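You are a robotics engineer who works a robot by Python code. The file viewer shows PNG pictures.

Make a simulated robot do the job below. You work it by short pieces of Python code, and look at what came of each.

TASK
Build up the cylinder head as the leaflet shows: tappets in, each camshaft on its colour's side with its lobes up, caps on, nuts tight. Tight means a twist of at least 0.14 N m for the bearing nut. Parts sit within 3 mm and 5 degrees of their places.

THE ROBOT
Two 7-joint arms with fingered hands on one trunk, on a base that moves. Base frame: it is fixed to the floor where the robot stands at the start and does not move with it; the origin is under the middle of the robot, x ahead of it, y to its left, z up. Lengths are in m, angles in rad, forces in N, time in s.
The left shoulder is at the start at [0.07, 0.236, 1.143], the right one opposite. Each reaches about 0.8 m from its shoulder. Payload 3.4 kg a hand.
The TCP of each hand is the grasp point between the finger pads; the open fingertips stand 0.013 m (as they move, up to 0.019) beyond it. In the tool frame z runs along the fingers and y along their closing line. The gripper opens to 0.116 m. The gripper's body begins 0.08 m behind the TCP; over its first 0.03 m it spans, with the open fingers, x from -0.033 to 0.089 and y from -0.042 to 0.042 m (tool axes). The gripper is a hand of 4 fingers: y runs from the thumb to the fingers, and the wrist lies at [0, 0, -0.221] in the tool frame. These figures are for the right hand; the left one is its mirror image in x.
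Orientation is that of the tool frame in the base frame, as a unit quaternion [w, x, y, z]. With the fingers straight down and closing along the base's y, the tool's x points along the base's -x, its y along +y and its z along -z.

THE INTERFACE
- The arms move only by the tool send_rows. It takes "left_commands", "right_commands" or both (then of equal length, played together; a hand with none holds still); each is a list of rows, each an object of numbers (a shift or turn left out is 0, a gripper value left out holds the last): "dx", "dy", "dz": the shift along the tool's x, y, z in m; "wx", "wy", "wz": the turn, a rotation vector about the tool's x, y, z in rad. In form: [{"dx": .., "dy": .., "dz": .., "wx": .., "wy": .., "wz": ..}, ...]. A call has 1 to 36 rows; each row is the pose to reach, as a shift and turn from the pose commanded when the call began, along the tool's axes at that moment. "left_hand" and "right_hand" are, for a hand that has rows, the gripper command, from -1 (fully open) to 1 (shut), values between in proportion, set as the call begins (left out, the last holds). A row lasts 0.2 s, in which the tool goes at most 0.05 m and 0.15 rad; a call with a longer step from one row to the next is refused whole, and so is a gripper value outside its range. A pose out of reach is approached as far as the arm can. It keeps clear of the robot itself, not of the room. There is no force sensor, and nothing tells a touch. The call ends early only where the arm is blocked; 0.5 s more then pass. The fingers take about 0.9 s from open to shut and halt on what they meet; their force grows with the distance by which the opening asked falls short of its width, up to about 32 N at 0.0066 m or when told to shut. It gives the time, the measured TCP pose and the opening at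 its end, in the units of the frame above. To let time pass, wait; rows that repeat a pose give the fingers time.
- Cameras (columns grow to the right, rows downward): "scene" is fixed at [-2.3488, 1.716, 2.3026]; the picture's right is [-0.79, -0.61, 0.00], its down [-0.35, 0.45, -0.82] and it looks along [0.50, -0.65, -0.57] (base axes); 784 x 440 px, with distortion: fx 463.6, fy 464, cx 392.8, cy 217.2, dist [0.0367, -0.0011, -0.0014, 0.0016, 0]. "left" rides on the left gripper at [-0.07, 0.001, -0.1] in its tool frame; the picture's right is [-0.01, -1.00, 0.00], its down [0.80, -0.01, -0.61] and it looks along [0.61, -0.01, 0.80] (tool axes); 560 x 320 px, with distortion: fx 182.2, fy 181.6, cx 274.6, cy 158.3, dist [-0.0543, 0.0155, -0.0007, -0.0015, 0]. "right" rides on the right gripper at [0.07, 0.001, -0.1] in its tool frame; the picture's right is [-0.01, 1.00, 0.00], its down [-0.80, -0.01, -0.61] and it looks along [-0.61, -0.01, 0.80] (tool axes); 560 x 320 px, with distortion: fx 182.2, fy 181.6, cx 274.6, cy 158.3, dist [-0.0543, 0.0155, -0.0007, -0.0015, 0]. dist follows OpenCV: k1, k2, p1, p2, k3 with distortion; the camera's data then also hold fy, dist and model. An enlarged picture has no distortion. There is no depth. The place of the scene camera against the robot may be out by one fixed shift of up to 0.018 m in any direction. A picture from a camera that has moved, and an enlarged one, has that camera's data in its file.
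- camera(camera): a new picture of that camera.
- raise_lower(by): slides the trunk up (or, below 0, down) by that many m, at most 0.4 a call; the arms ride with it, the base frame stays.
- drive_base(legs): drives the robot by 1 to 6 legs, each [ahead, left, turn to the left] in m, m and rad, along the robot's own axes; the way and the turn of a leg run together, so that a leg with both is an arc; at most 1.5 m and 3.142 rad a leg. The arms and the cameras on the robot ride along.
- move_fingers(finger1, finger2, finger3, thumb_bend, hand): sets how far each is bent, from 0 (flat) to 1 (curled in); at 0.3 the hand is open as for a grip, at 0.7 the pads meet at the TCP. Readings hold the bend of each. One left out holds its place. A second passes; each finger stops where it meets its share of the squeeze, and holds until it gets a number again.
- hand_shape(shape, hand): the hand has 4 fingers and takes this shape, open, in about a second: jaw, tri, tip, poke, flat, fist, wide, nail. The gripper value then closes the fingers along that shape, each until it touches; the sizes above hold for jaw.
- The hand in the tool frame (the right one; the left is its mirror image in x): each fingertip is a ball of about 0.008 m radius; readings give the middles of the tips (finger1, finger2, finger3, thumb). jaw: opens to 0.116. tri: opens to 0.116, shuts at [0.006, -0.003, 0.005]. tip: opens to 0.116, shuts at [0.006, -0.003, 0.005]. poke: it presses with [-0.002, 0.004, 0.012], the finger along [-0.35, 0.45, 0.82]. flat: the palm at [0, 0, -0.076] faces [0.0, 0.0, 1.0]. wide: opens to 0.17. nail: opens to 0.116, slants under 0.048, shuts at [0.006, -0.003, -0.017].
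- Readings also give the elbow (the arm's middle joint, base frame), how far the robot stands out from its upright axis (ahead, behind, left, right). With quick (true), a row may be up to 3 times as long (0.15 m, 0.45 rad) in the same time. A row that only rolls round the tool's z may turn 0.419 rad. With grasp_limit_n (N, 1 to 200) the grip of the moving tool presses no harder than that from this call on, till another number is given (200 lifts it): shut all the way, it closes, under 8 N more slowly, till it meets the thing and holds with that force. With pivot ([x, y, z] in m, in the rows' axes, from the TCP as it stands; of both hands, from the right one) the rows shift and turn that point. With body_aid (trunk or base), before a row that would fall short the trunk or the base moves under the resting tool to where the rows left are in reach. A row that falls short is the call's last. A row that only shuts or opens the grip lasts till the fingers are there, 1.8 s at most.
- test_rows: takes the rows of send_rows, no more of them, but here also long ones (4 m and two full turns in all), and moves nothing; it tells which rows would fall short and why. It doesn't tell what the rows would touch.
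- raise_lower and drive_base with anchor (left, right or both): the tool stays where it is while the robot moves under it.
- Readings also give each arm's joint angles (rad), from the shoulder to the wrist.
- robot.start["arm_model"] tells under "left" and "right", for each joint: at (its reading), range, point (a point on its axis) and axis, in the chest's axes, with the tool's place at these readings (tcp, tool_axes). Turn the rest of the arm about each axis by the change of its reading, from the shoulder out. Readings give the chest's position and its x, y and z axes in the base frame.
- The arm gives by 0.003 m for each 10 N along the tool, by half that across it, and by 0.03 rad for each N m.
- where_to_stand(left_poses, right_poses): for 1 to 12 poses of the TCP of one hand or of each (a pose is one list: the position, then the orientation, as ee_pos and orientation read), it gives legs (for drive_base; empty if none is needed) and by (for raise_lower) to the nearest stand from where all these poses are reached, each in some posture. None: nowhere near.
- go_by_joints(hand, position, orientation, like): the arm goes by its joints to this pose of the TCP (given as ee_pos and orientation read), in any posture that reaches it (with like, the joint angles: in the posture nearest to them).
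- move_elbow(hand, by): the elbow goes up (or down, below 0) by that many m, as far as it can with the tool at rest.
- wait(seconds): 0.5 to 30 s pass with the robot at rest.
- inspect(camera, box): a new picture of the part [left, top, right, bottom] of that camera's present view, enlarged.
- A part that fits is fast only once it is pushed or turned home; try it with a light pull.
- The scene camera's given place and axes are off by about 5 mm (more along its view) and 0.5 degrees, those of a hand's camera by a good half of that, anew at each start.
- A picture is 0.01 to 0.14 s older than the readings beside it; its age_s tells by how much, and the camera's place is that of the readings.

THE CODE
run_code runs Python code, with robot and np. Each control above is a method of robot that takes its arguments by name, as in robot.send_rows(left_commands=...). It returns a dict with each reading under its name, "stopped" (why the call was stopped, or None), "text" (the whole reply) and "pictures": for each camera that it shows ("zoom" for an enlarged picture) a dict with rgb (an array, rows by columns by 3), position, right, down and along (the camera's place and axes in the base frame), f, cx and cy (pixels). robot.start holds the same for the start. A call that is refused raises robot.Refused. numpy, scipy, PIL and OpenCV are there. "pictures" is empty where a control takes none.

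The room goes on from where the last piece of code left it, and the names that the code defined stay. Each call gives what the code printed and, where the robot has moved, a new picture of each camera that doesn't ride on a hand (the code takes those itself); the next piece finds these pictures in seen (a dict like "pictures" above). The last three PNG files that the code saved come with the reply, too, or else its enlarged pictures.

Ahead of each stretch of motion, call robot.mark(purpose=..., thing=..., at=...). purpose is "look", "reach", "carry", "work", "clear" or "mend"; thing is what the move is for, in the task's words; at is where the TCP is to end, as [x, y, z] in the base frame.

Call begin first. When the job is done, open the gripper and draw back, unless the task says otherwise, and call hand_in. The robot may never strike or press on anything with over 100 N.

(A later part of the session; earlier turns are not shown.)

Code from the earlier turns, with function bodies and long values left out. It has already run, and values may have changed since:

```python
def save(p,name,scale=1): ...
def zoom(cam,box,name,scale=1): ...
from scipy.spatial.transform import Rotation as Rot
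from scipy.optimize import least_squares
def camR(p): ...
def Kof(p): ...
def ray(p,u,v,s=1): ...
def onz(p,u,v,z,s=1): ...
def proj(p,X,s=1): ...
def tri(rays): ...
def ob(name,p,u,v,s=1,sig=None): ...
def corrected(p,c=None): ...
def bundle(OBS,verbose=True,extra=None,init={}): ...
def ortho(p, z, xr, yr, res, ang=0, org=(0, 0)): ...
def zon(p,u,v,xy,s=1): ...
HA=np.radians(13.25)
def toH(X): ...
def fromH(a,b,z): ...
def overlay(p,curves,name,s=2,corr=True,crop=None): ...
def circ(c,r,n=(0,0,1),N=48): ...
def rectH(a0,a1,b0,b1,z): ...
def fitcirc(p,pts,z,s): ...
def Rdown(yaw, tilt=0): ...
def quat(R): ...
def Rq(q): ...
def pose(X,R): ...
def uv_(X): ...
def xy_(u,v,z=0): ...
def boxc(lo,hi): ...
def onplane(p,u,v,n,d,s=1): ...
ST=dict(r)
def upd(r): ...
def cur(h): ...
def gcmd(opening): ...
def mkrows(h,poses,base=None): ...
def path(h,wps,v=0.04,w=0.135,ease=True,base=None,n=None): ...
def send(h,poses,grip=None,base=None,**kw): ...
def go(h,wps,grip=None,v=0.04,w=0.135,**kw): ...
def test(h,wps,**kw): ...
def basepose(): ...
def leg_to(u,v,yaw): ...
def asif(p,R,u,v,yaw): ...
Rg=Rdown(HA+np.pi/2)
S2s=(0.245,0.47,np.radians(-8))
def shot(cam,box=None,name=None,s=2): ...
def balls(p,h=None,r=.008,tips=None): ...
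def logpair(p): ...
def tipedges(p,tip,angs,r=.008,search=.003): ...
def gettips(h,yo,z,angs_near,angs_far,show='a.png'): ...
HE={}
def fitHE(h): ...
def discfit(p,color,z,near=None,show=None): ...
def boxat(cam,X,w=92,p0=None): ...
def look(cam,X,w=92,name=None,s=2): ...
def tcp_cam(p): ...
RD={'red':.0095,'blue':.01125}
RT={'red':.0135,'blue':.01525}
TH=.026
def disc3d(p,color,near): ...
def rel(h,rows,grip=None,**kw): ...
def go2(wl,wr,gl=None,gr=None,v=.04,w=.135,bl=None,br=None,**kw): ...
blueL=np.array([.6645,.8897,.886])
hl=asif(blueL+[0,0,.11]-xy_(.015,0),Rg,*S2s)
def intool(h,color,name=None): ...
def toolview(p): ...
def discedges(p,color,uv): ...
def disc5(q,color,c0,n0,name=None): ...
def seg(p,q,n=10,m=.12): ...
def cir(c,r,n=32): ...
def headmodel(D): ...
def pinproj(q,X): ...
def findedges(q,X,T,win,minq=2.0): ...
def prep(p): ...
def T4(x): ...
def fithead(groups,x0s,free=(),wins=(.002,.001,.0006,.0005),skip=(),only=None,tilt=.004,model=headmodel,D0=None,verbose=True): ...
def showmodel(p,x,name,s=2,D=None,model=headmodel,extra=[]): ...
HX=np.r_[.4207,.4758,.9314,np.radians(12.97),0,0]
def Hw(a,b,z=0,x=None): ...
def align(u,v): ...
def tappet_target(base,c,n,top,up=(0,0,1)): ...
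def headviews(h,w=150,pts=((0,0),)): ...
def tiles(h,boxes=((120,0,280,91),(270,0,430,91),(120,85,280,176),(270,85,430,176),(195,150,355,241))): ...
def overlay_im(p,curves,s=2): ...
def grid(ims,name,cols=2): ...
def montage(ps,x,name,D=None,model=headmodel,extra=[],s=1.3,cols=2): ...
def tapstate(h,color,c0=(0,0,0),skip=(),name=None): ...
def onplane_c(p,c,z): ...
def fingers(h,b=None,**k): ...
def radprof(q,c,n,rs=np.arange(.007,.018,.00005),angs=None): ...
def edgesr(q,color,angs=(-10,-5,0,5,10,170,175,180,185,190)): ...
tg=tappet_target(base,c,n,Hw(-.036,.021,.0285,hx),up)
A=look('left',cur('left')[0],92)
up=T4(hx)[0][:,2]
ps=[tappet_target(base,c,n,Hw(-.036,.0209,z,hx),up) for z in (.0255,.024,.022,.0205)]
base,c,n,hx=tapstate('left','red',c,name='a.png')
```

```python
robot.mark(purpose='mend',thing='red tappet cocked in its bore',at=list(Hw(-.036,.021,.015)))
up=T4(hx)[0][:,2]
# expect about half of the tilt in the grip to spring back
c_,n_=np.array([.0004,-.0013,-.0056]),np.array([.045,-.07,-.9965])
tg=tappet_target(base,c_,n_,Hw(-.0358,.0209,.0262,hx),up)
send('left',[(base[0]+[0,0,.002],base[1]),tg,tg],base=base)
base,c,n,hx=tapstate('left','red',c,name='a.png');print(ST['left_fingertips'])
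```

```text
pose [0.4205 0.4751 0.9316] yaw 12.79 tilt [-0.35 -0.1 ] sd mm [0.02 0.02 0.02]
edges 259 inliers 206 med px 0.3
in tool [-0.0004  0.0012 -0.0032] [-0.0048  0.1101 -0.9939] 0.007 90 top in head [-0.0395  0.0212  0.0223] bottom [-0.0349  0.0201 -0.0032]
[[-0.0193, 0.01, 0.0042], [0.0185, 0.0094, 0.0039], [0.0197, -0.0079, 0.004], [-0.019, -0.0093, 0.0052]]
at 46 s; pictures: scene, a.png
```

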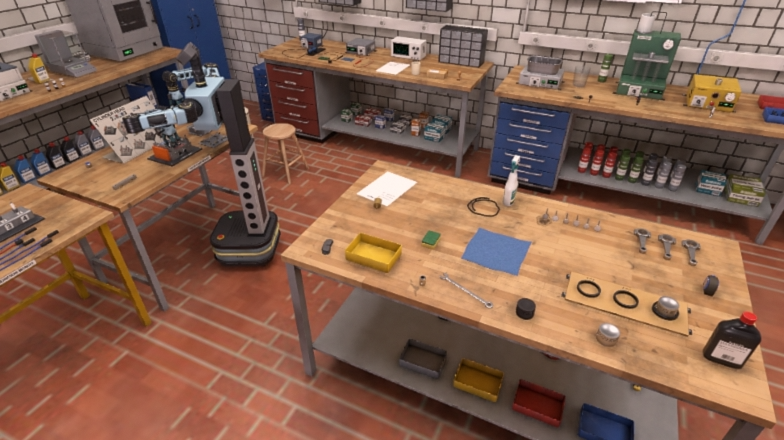

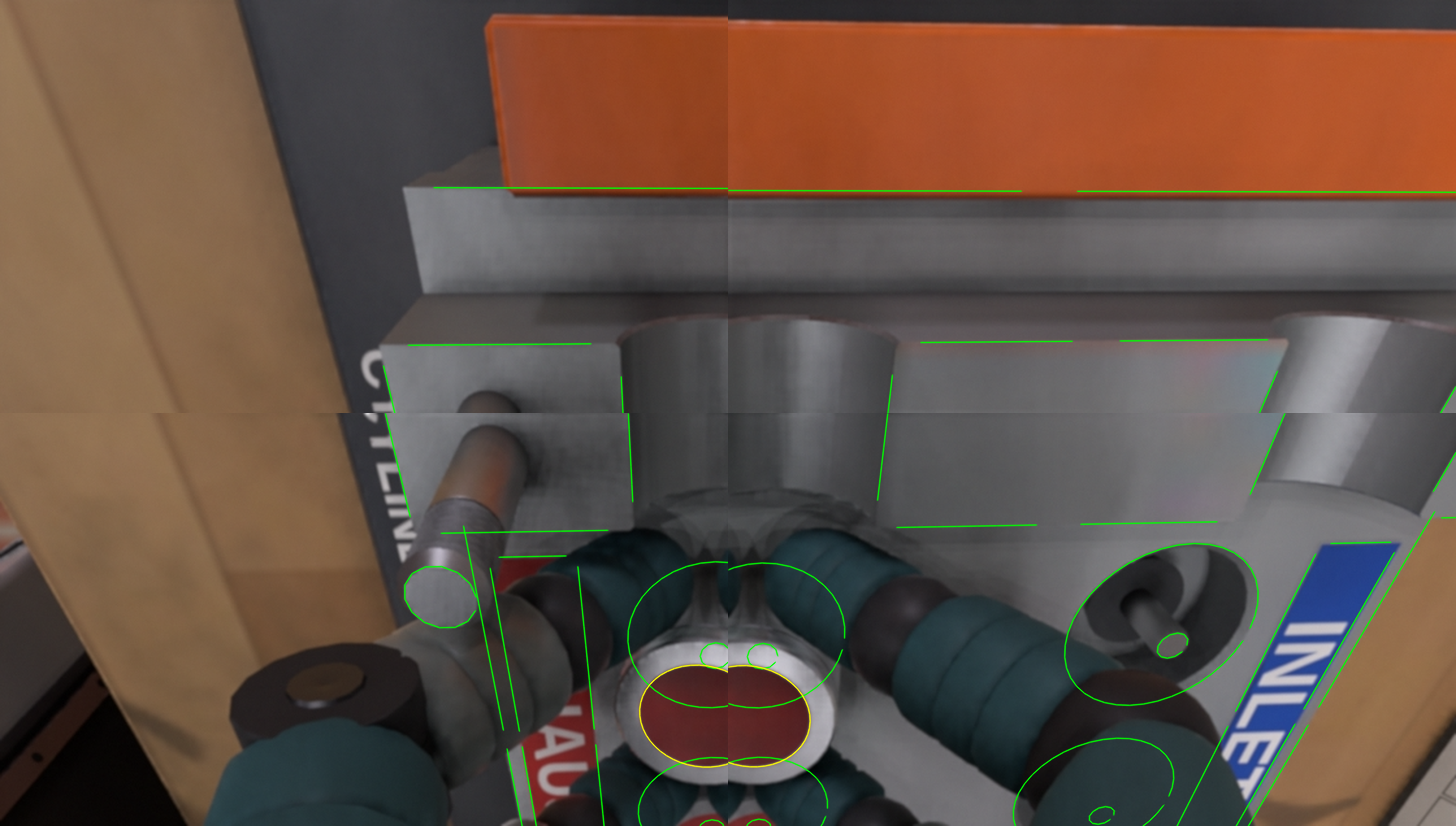

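```python
def inhead(base,hx):
    Rh,th=T4(hx); return Rh.T@(base[0]-th), np.degrees(Rot.from_matrix(Rh.T@base[1]@Rdown(np.pi/2).T).as_rotvec())
print(inhead(base,hx))
def Hpose(a,b,z,hx,yaw=np.pi/2): Rh,th=T4(hx); return Rh@np.array([a,b,z])+th, Rh@Rdown(yaw)
z0=inhead(base,hx)[0][2]
tg=Hpose(-.036,.0208,z0,hx)
send('left',[tg,tg],base=base)
base,c,n,hx=tapstate('left','red',c,name='a.png');print(ST['left_fingertips'],inhead(base,hx))
```

```text
(array([-0.038 ,  0.0207,  0.0193]), array([-2.2904, -3.8129,  0.1989]))
pose [0.4198 0.4761 0.9301] yaw 12.81 tilt [-0.26  0.12] sd mm [0.01 0.02 0.03]
edges 288 inliers 233 med px 0.35
in tool [ 0.0006 -0.0007 -0.0025] [-0.0016 -0.015  -0.9999] 0.007 90 top in head [-0.0356  0.0205  0.0214] bottom [-0.0358  0.0204 -0.0046]
[[-0.0195, 0.0055, 0.0045], [0.0189, 0.0078, 0.0056], [0.0193, -0.0095, 0.0045], [-0.0185, -0.0078, 0.0044]] (array([-0.0362,  0.0212,  0.0189]), array([-0.0813, -0.2488,  0.2199]))
at 47 s; pictures: scene, a.png
```

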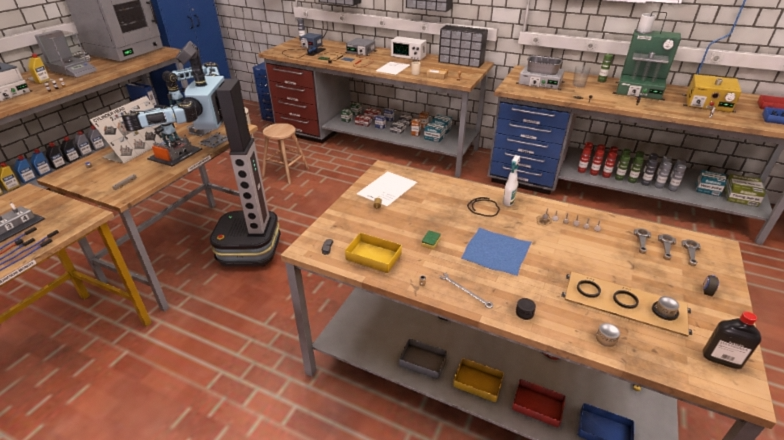

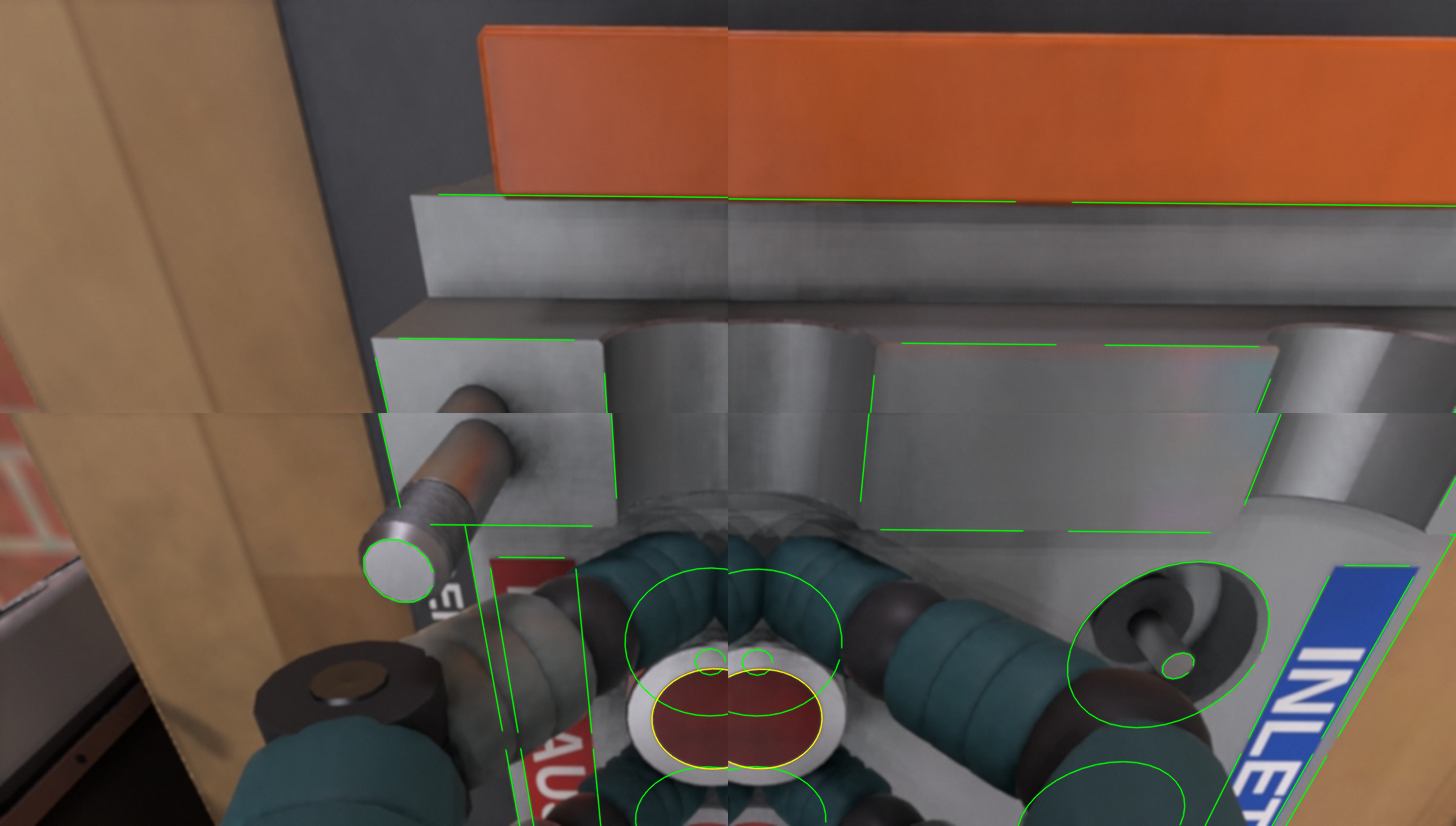

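```python
robot.mark(purpose='carry',thing='red tappet',at=list(Hw(-.036,.021,.015)))
rel('left',[(0,0,.002),(0,0,.0035)])
robot.mark(purpose='clear',thing='red tappet',at=list(Hw(-.036,.021,.08)))
rel('left',[(0,0,0)],grip=gcmd(.035))
base,c,n,hx=tapstate('left','red',(0,0,.005),name='a.png');print(ST['left_fingertips'],inhead(base,hx))
```

```text
pose [0.4208 0.4746 0.9307] yaw 12.75 tilt [-0.34  0.05] sd mm [0.01 0.02 0.02]
edges 329 inliers 297 med px 0.27
in tool [0.0011 0.0003 0.0065] [ 0.0053 -0.0057 -1.    ] 0.006 90 top in head [-0.0361  0.0204  0.009 ] bottom [-0.0362  0.0205 -0.017 ]
[[-0.019, 0.026, 0.0054], [0.0189, 0.0261, 0.0052], [0.0184, -0.0252, 0.0044], [-0.0177, -0.0257, 0.0048]] (array([-0.0359,  0.0215,  0.0155]), array([-0.0709, -0.2382,  0.2038]))
at 49 s; pictures: scene, a.png
```

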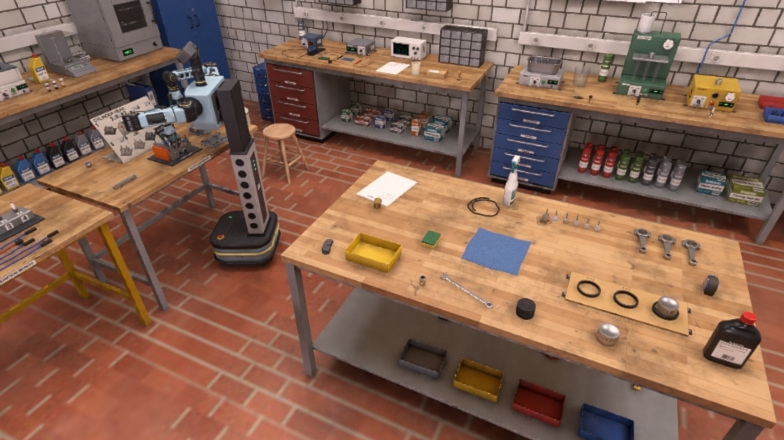

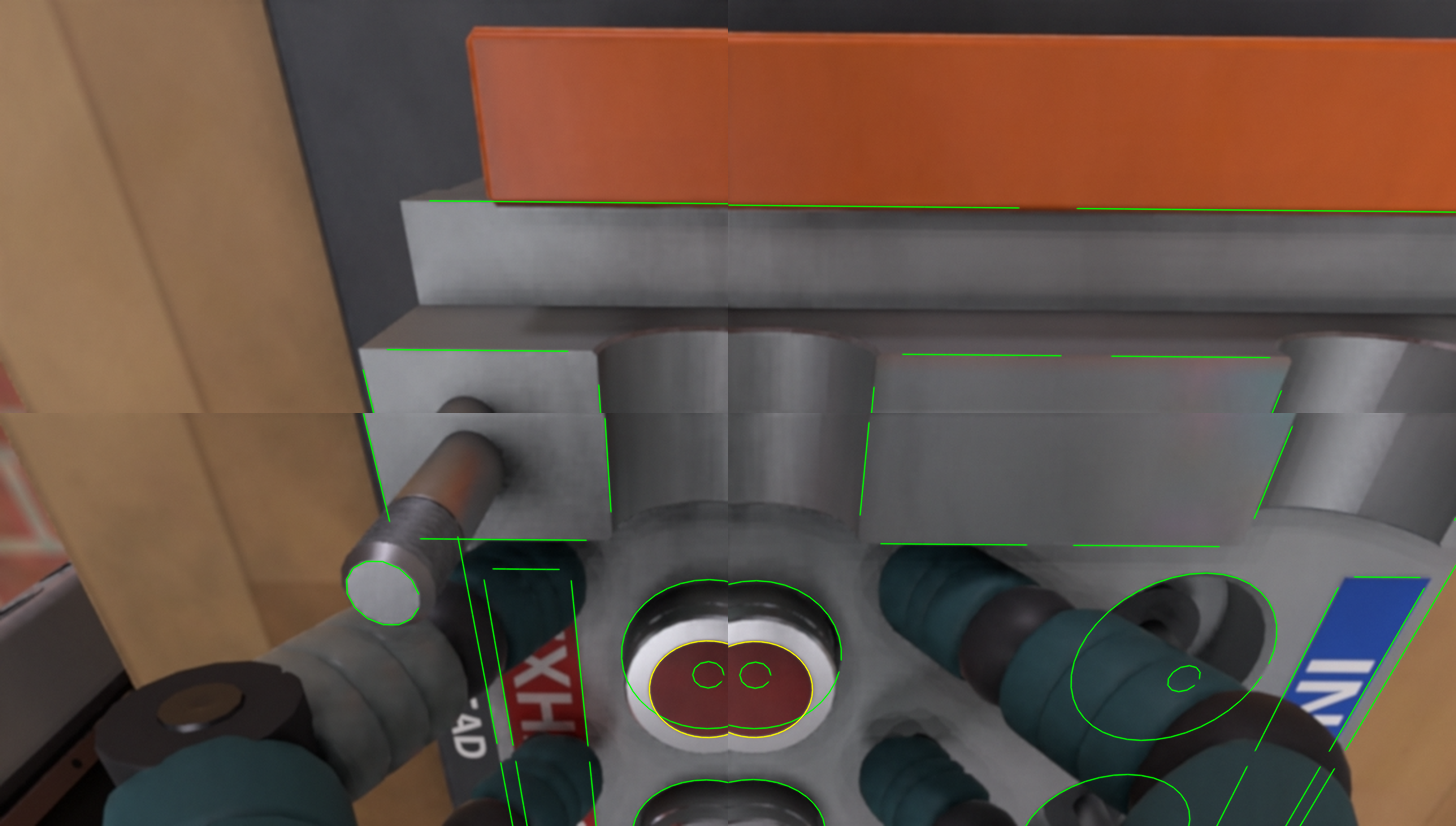

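```python
TB2=look('right',cur('right')[0],120); cb=disc5(toolview(TB2),'blue',[0,0,0],[0,0,-1]);print(cb)
br=tcp_cam(TB2)
tr=tappet_target((br[0],Rg),cb[0],cb[1],Hw(.036,-.021,.032))
wr=[(Hw(.045,-.05,.115),tr[1]),(tr[0]+[0,0,.055],tr[1]),tr]
t,R=base
wl=[(t+[0,0,.085],R),(xy_(.53,.56,1.04),Rg),hl]
robot.mark(purpose='carry',thing='blue tappet',at=list(Hw(.036,-.021,.015)))
r=test('right',wr);r2=test('left',wl)
if 'every row' in r['text'] and 'every row' in r2['text']:
    go2(wl,wr,br=br,bl=base)
    base,c,n,hx=tapstate('right','blue',name='a.png');print(inhead(base,hx))
```

```text
(array([ 0.001 ,  0.0001, -0.0003]), array([ 0.0286,  0.0297, -0.9991]), 0.006558392348156826, 90)
every row is in reach
right fingertips at the last pose, as now bent (base frame): [[0.453, 0.443, 0.959], [0.445, 0.48, 0.959], [0.465, 0.484, 0.958], [0.474, 0.448, 0.959]]
every row is in reach
left fingertips at the last pose, as now bent (base frame): [[0.389, 0.838, 0.991], [0.416, 0.811, 0.991], [0.452, 0.849, 0.991], [0.425, 0.874, 0.991]]
left at [0.4195 0.8437 0.9955] err mm [-0.2  0.1 -0.5] deg [ 0.19  0.17 -0.27] open 0.035 q [1.637, 0.902, -1.705, 1.372, -1.518, 1.497, 0.602] t 53.0
right at [0.4576 0.4623 0.9639] err mm [-2.8 -2.2  0.9] deg [ 0.05 -0.04  0.08] open 0.0069 q [1.407, 0.344, -1.567, 1.965, -1.698, 1.593, 2.054] t 53.0
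pose [0.4214 0.4757 0.9318] yaw 12.96 tilt [0.23 0.19] sd mm [0.01 0.01 0.02]
edges 321 inliers 299 med px 0.16
in tool [-0.0002  0.0003  0.001 ] [-0.0515 -0.0285 -0.9983] 0.02 86 top in head [ 0.0337 -0.02    0.0307] bottom [ 0.0323 -0.0222  0.0049]
(array([ 0.034 , -0.0201,  0.0318]), array([-1.8884,  1.4745,  0.3   ]))
at 53 s; pictures: scene, a.png
```

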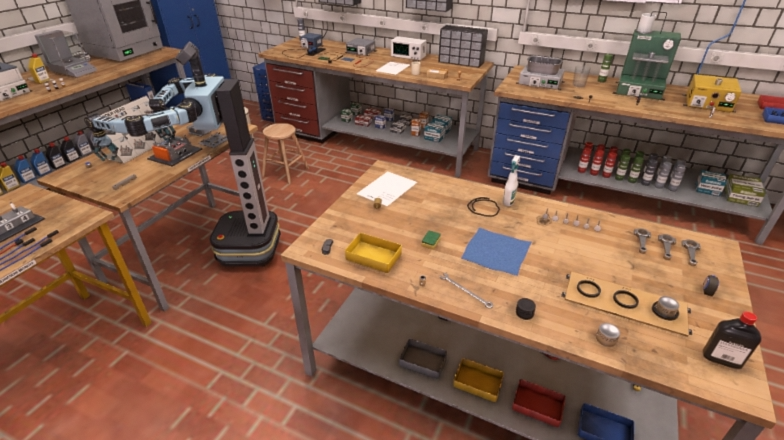

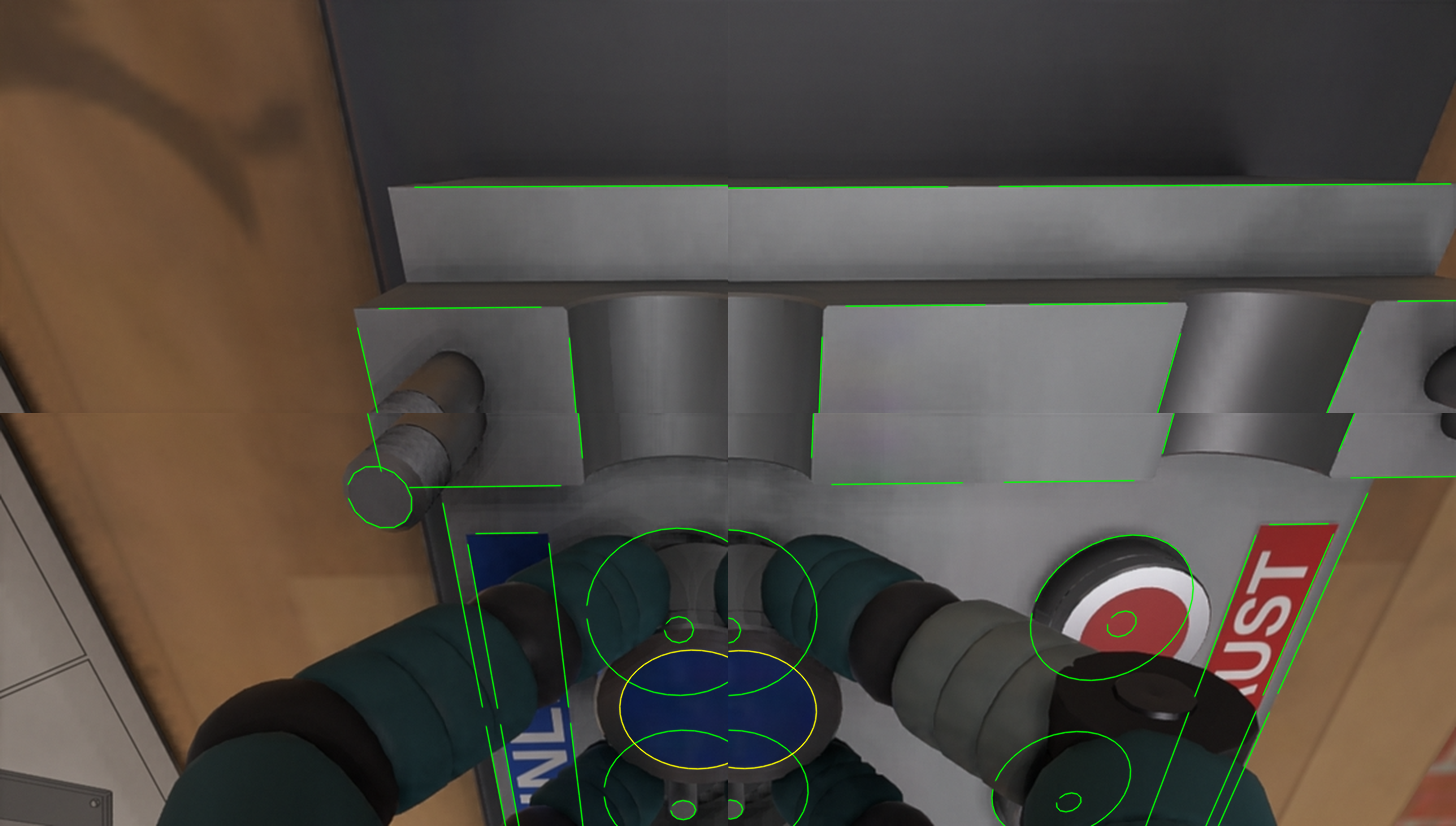

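```python
def disc5b(q,color,c0,n0,name=None,wins=(.0012,.0006,.0003)):
    qq=prep(q); x=np.r_[c0,np.array(n0[:2])/abs(n0[2])]; sg=np.sign(n0[2])
    def curve(x):
        n=np.array([x[3],x[4],sg]);n/=np.linalg.norm(n);e=np.cross(n,[1,0,0]);e/=np.linalg.norm(e);f=np.cross(n,e);t=np.linspace(0,2*np.pi,120,endpoint=False)[:,None]
        return x[:3]+RD[color]*(np.cos(t)*e+np.sin(t)*f),-np.sin(t)*e+np.cos(t)*f,n
    for w in wins:
        X,T,n=curve(x); e=findedges(qq,X,T,w,minq=1.2); idx=[a[0] for a in e];uv=np.array([a[1] for a in e]);nn=np.array([a[2] for a in e])
        s=least_squares(lambda x:((pinproj(qq,curve(x)[0][idx])[0]-uv)*nn).sum(1)/.3,x,loss='cauchy',x_scale=[.001]*3+[.02]*2); x=s.x
    c=x[:3];n=curve(x)[2]
    if name:
        q2=dict(q);q2['rgb']=np.clip(q['rgb'].astype(float)*2,0,255).astype('u1'); overlay(q2,[circ(c,RD[color],n),circ(c,RT[color]-.0005,n),circ(c-n*TH,RT[color],n)],name)
    return c,n,float(np.median(np.abs(s.fun))*.3),len(idx)
A=look('right',cur('right')[0],92)
print(disc5(toolview(A),'blue',[0,0,0],[0,0,-1])); print(disc5b(toolview(A),'blue',c,n,'a.png')); print(disc5b(toolview(TB2),'blue',cb[0],cb[1])); print(ST['right_fingertips'])
```

```text
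(array([-0.0001,  0.0003,  0.0009]), array([-0.052 , -0.0289, -0.9982]), 0.012849129047410451, 89)
(array([0.    , 0.0003, 0.0007]), array([-0.0535, -0.0275, -0.9982]), 0.04921632271185207, 120)
(array([ 0.001 ,  0.0001, -0.0003]), array([ 0.0282,  0.0291, -0.9992]), 0.02977004387225294, 120)
[[0.0193, 0.0106, 0.0042], [-0.0185, 0.0131, 0.0054], [-0.0194, -0.0131, 0.0045], [0.0177, -0.0109, 0.0052]]
at 53 s; pictures: a.png
```

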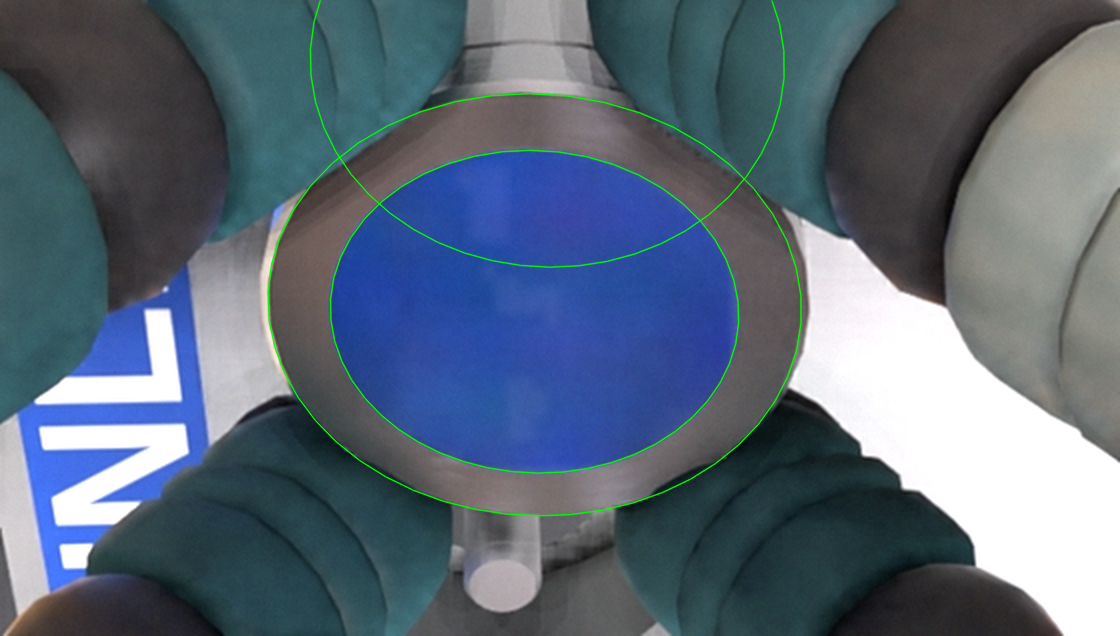

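```python
def tapstate(h,color,c0=(0,0,0),skip=(),name=None):
    t,R=cur(h);A=look(h,t,92); q=toolview(A)
    c,n,e,k=disc5(q,color,c0,[0,0,-1]); c,n,e,k=disc5b(q,color,c,n)
    if h=='left': c=HE[h][0]+(c-HE[h][0])*.997
    V=tiles(h); xs,_=fithead([V],[HX],wins=(.003,.0015,.0008,.0005),skip=skip)
    base=tcp_cam(A);t,R=base;Rh,th=T4(xs[0])
    print('in tool',c,n,round(e,3),k,'top in head',Rh.T@(t+R@c-th),'bottom',Rh.T@(t+R@(c-n*TH)-th),'hand',inhead(base,xs[0]))
    if name: montage(V[:4],xs[0],name,extra=[(circ(t+R@c,RD[color],R@n),(255,255,0))])
    return base,c,n,xs[0]
c,n,_,_=disc5b(toolview(A),'blue',c,n); up=T4(hx)[0][:,2]
tg=tappet_target(base,c,n,Hw(.036,-.021,.0285,hx),up)
send('right',[tg,tg],base=base)
base,c,n,hx=tapstate('right','blue',c);print(ST['right_fingertips'])
```

```text
pose [0.4208 0.4764 0.9308] yaw 13.02 tilt [0.27 0.2 ] sd mm [0.01 0.01 0.02]
edges 319 inliers 278 med px 0.25
in tool [-0.      0.0003  0.0009] [-0.054  -0.0287 -0.9981] 0.048 120 top in head [ 0.0364 -0.0202  0.0293] bottom [ 0.0364 -0.0204  0.0033] hand (array([ 0.0367, -0.0203,  0.0302]), array([ 2.7409, -1.7009,  0.36  ]))
[[0.0193, 0.0106, 0.0042], [-0.0185, 0.0131, 0.0054], [-0.0194, -0.0131, 0.0045], [0.0177, -0.0109, 0.0052]]
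at 54 s; pictures: scene, 301_zoom.png, 302_zoom.png, 303_zoom.png
```

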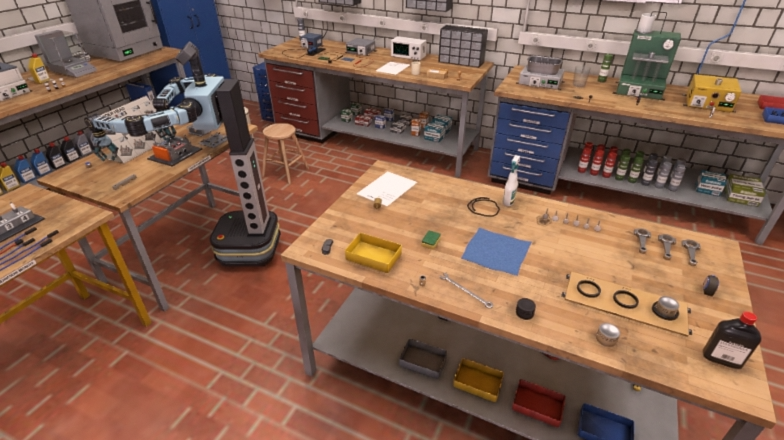

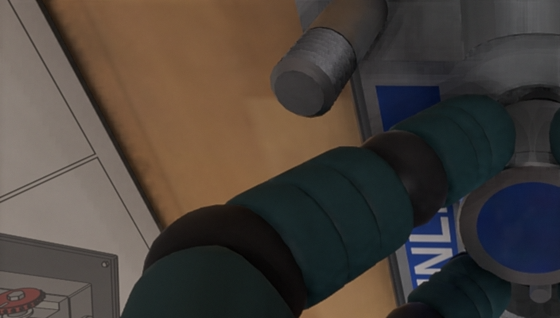

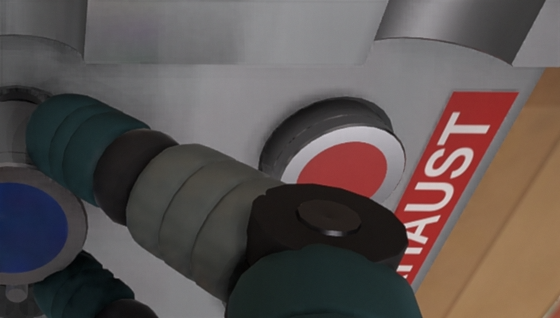

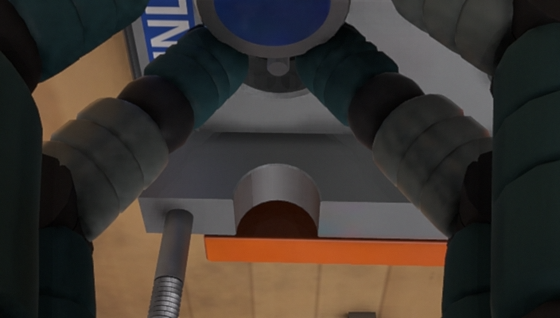

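```python
up=T4(hx)[0][:,2]
ps=[tappet_target(base,c,n,Hw(.036,-.021,z,hx),up) for z in (.028,.026,.023,.019,.015)]
send('right',ps,base=base)
base,c,n,hx=tapstate('right','blue',c,name='a.png');print(ST['right_fingertips'])
```

```text
pose [0.4218 0.4748 0.9303] yaw 12.96 tilt [0.26 0.23] sd mm [0.01 0.01 0.02]
edges 266 inliers 222 med px 0.28
in tool [-0.0001  0.0003  0.0008] [-0.0539 -0.0422 -0.9977] 0.052 120 top in head [ 0.0365 -0.0206  0.0146] bottom [ 0.0361 -0.0206 -0.0114] hand (array([ 0.0368, -0.0207,  0.0154]), array([ 3.1162, -1.4427,  0.3476]))
[[0.0193, 0.0106, 0.0042], [-0.0185, 0.0131, 0.0054], [-0.0194, -0.0131, 0.0045], [0.0177, -0.0109, 0.0052]]
at 55 s; pictures: scene, a.png
```

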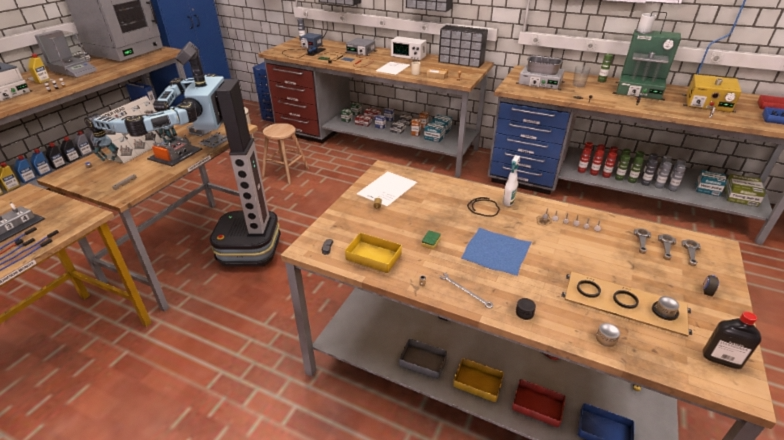

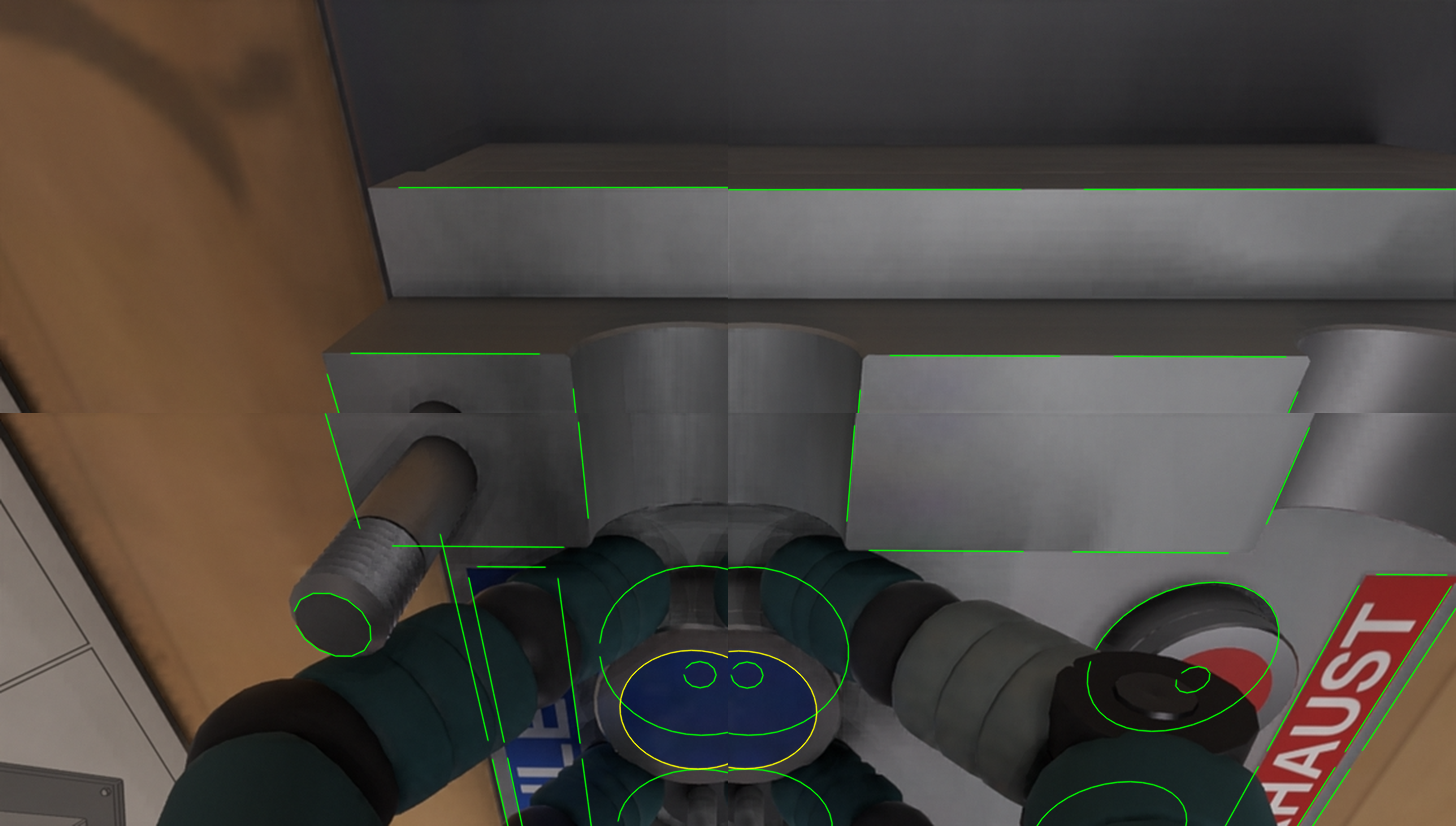

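```python
robot.mark(purpose='clear',thing='blue tappet',at=list(Hw(.036,-.021,.12)))
rel('right',[(0,0,0)],grip=gcmd(.03))
base,c,n,hx=tapstate('right','blue',(0,0,.005))
Rh,th=T4(hx); top=Rh.T@(base[0]+base[1]@c-th)
if top[2]<.0112:
    go('right',[(cur('right')[0]+[0,0,.05],Rg),(Hw(.03,-.021,.125),Rg)])
    VD=tiles('right'); xs,_=fithead([VD],[HX],wins=(.003,.0015,.0008,.0005)); montage(VD[:4],xs[0],'a.png')
    robot.mark(purpose='reach',thing='far blue tappet',at=list(blueL))
    upd(robot.drive_base(legs=[leg_to(*S2s)])); print(uv_([*basepose()[:2],0]),np.degrees(basepose()[2]-HA),ST['time_s'])
    LD=shot('left',None,'b.png'); TL=look('left',blueL,120); print(disc5(TL,'blue',blueL,[0,0,1]))
    RE=shot('right',None,'c.png')
```

```text
pose [0.4218 0.4749 0.9304] yaw 12.97 tilt [0.28 0.2 ] sd mm [0.01 0.01 0.02]
edges 334 inliers 307 med px 0.23
in tool [0.0002 0.0012 0.0051] [-0.0538 -0.0245 -0.9983] 0.052 120 top in head [ 0.036  -0.0207  0.0099] bottom [ 0.036  -0.0207 -0.0161] hand (array([ 0.0371, -0.0208,  0.015 ]), array([ 3.1076, -1.4326,  0.3412]))
right at [0.4551 0.4619 1.0571] err mm [ 0.5 -0.2  0.7] deg [ 0.14  0.18 -0.01] open 0.0295 q [1.546, 0.337, -1.398, 2.007, -1.525, 1.724, 2.108] t 57.8
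pose [0.4211 0.4762 0.9316] yaw 12.88 tilt [0.36 0.09] sd mm [0.01 0.01 0.03]
edges 577 inliers 569 med px 0.13
[0.2474 0.4706 0.    ] -7.520422048691767 60.3
(array([0.6773, 0.8855, 0.885 ]), array([0.0033, 0.0034, 1.    ]), 0.009672487782845865, 90)
at 60 s; pictures: scene, a.png, b.png, c.png
```

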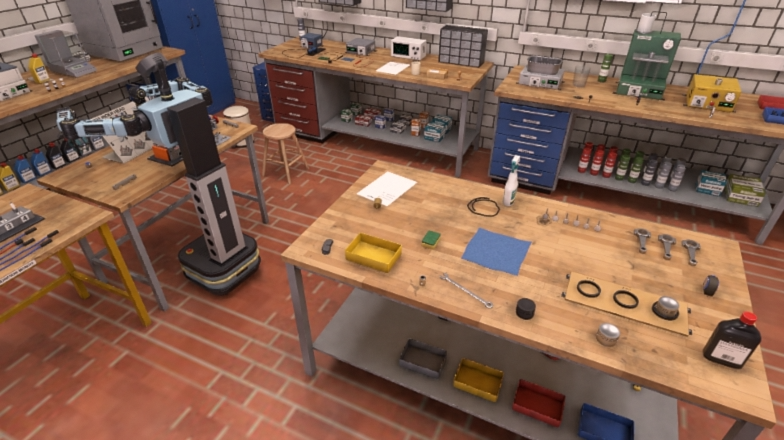

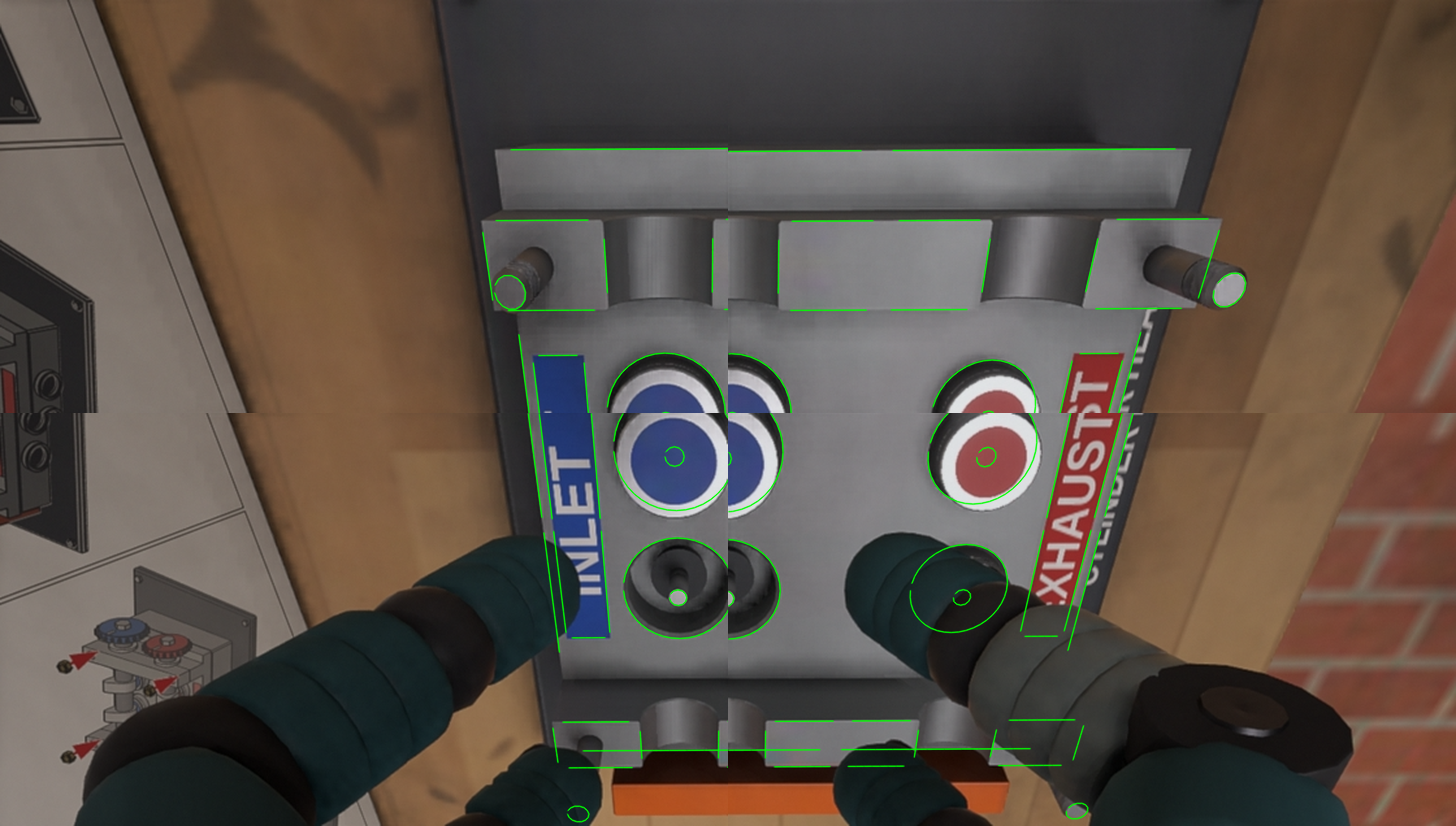

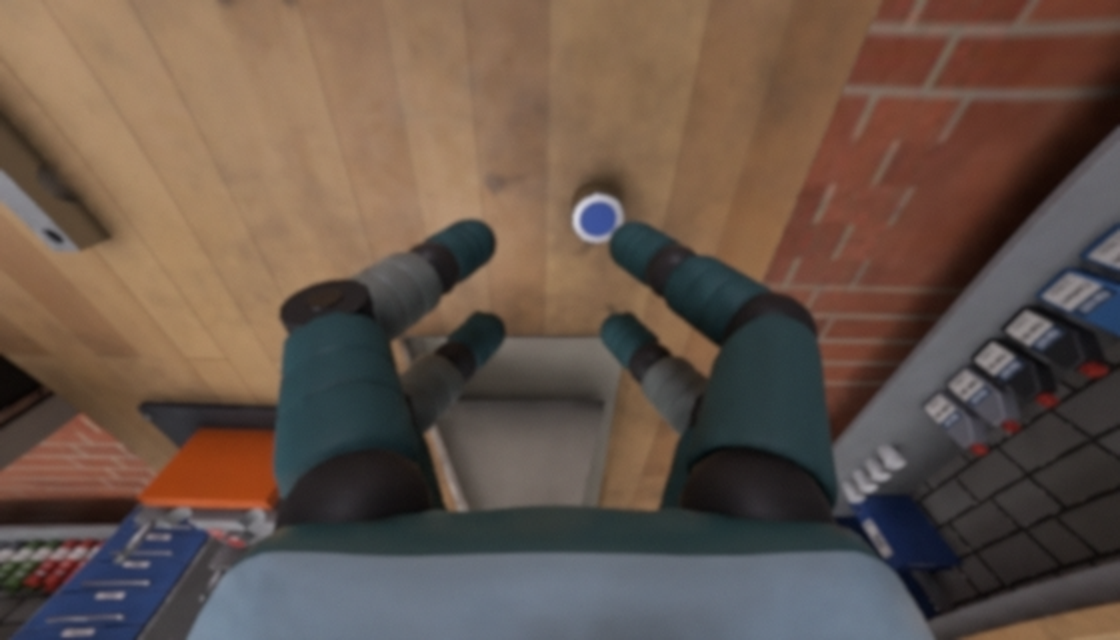

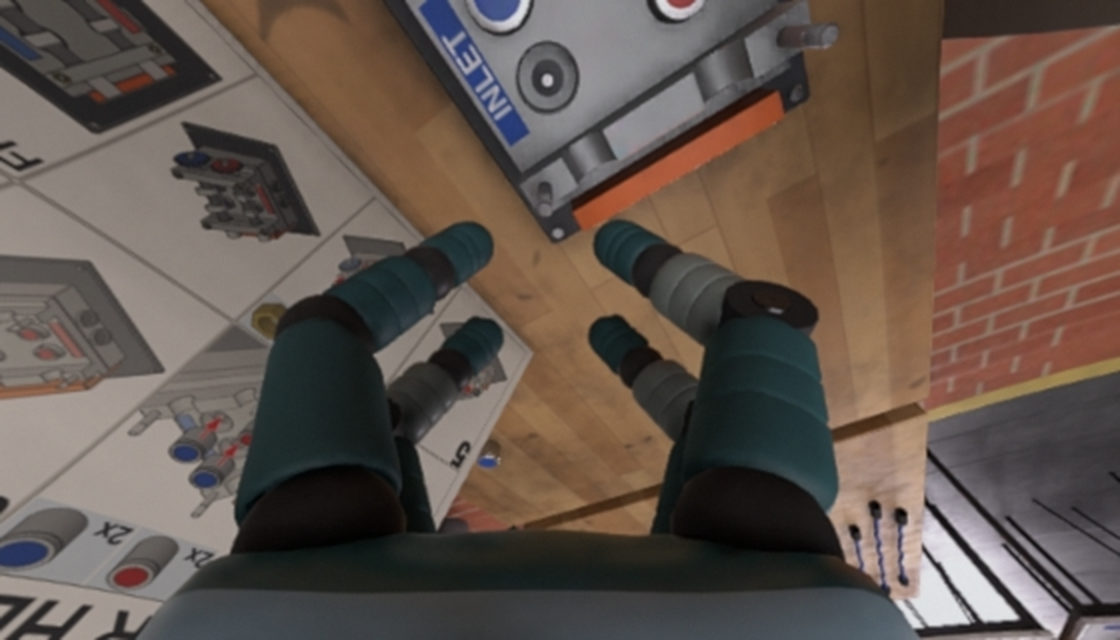

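```python
VE=tiles('right'); xs,_=fithead([VE],[HX],wins=(.004,.002,.001,.0005))
blueL=onplane_c(TL,disc5(TL,'blue',blueL,[0,0,1])[0],.886);print(blueL)
bl=tcp_cam(TL); wl=[(blueL+[0,0,.04],Rg),(blueL+[0,0,.0005],Rg)]
r=test('left',wl)
if 'every row' in r['text']:
    send('left',path('left',wl,v=.035,base=bl),base=bl)
    TL2=look('left',blueL,92,'a.png'); cb=disc5(toolview(TL2),'blue',[0,0,0],[0,0,-1]);print(cb)
```

```text
pose [0.4208 0.4758 0.9313] yaw 12.98 tilt [ 0.29 -0.05] sd mm [0.01 0.01 0.05]
edges 343 inliers 338 med px 0.15
[0.6771 0.8859 0.886 ]
every row is in reach
left fingertips at the last pose, as now bent (base frame): [[0.647, 0.897, 0.881], [0.657, 0.86, 0.881], [0.706, 0.872, 0.882], [0.697, 0.908, 0.882]]
(array([-0.002 , -0.0019,  0.0007]), array([-0.006 ,  0.0037, -1.    ]), 0.005152606774997022, 90)
at 62 s; pictures: scene, a.png
```

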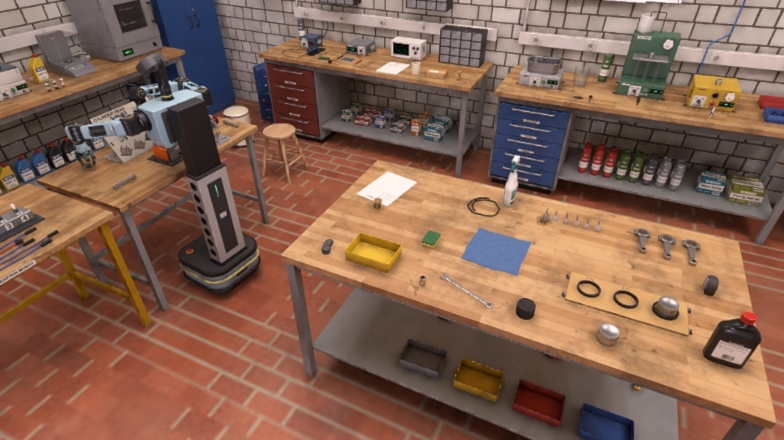

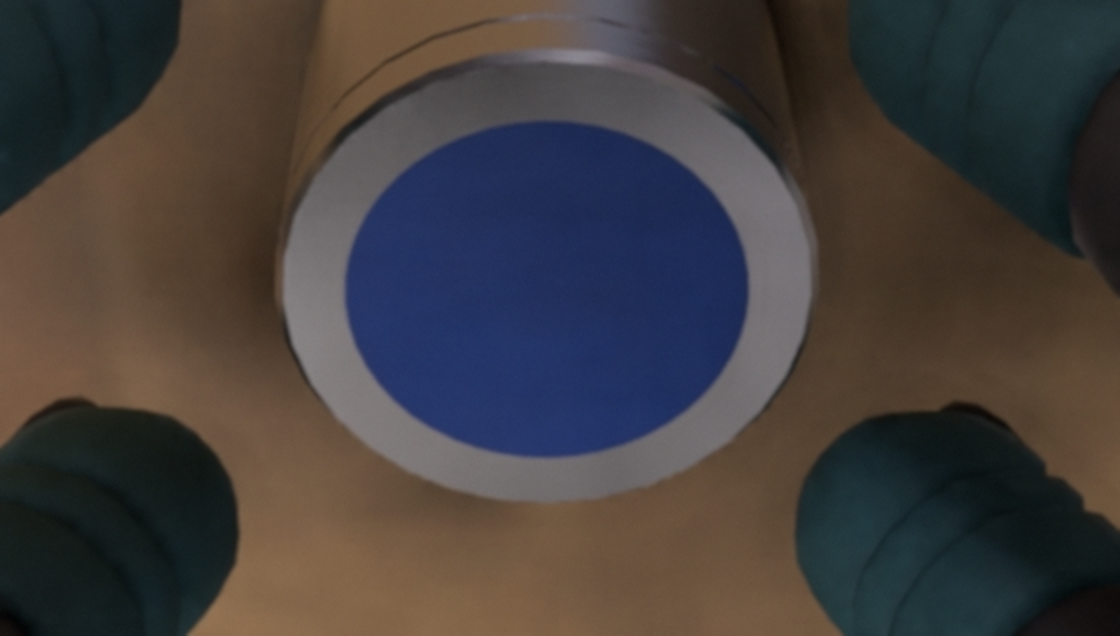

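```python
rel('left',[(-.0021,-.0019,.0005)])
fingers('left',.69)
robot.mark(purpose='carry',thing='far blue tappet',at=list(Hw(.036,.021,.015)))
go('left',[(cur('left')[0]+[0,0,.035],None)],v=.02)
TL2=look('left',cur('left')[0],92,'a.png'); cb=disc5(toolview(TL2),'blue',[0,0,0],[0,0,-1]);print(cb,ST['left_fingertips'])
```

```text
left [0.68, 0.7, 0.69, 0.7] [[-0.0193, 0.0115, 0.0059], [0.0198, 0.0078, 0.0049], [0.0183, -0.0086, 0.0055], [-0.0205, -0.0099, 0.0054]] 0.0049 63.8
left at [0.6768 0.8877 0.9213] err mm [ 2.7 -1.  -1.3] deg [0. 0. 0.] open 0.0046 q [1.482, 0.733, -1.712, 1.117, -1.543, 1.363, 0.513] t 65.0
(array([ 0.0001, -0.0001, -0.0016]), array([-0.0186, -0.004 , -0.9998]), 0.006411026162037384, 90) [[-0.0192, 0.01, 0.0039], [0.0189, 0.0122, 0.0039], [0.0186, -0.0108, 0.0038], [-0.0178, -0.0098, 0.0038]]
at 65 s; pictures: scene, a.png
```

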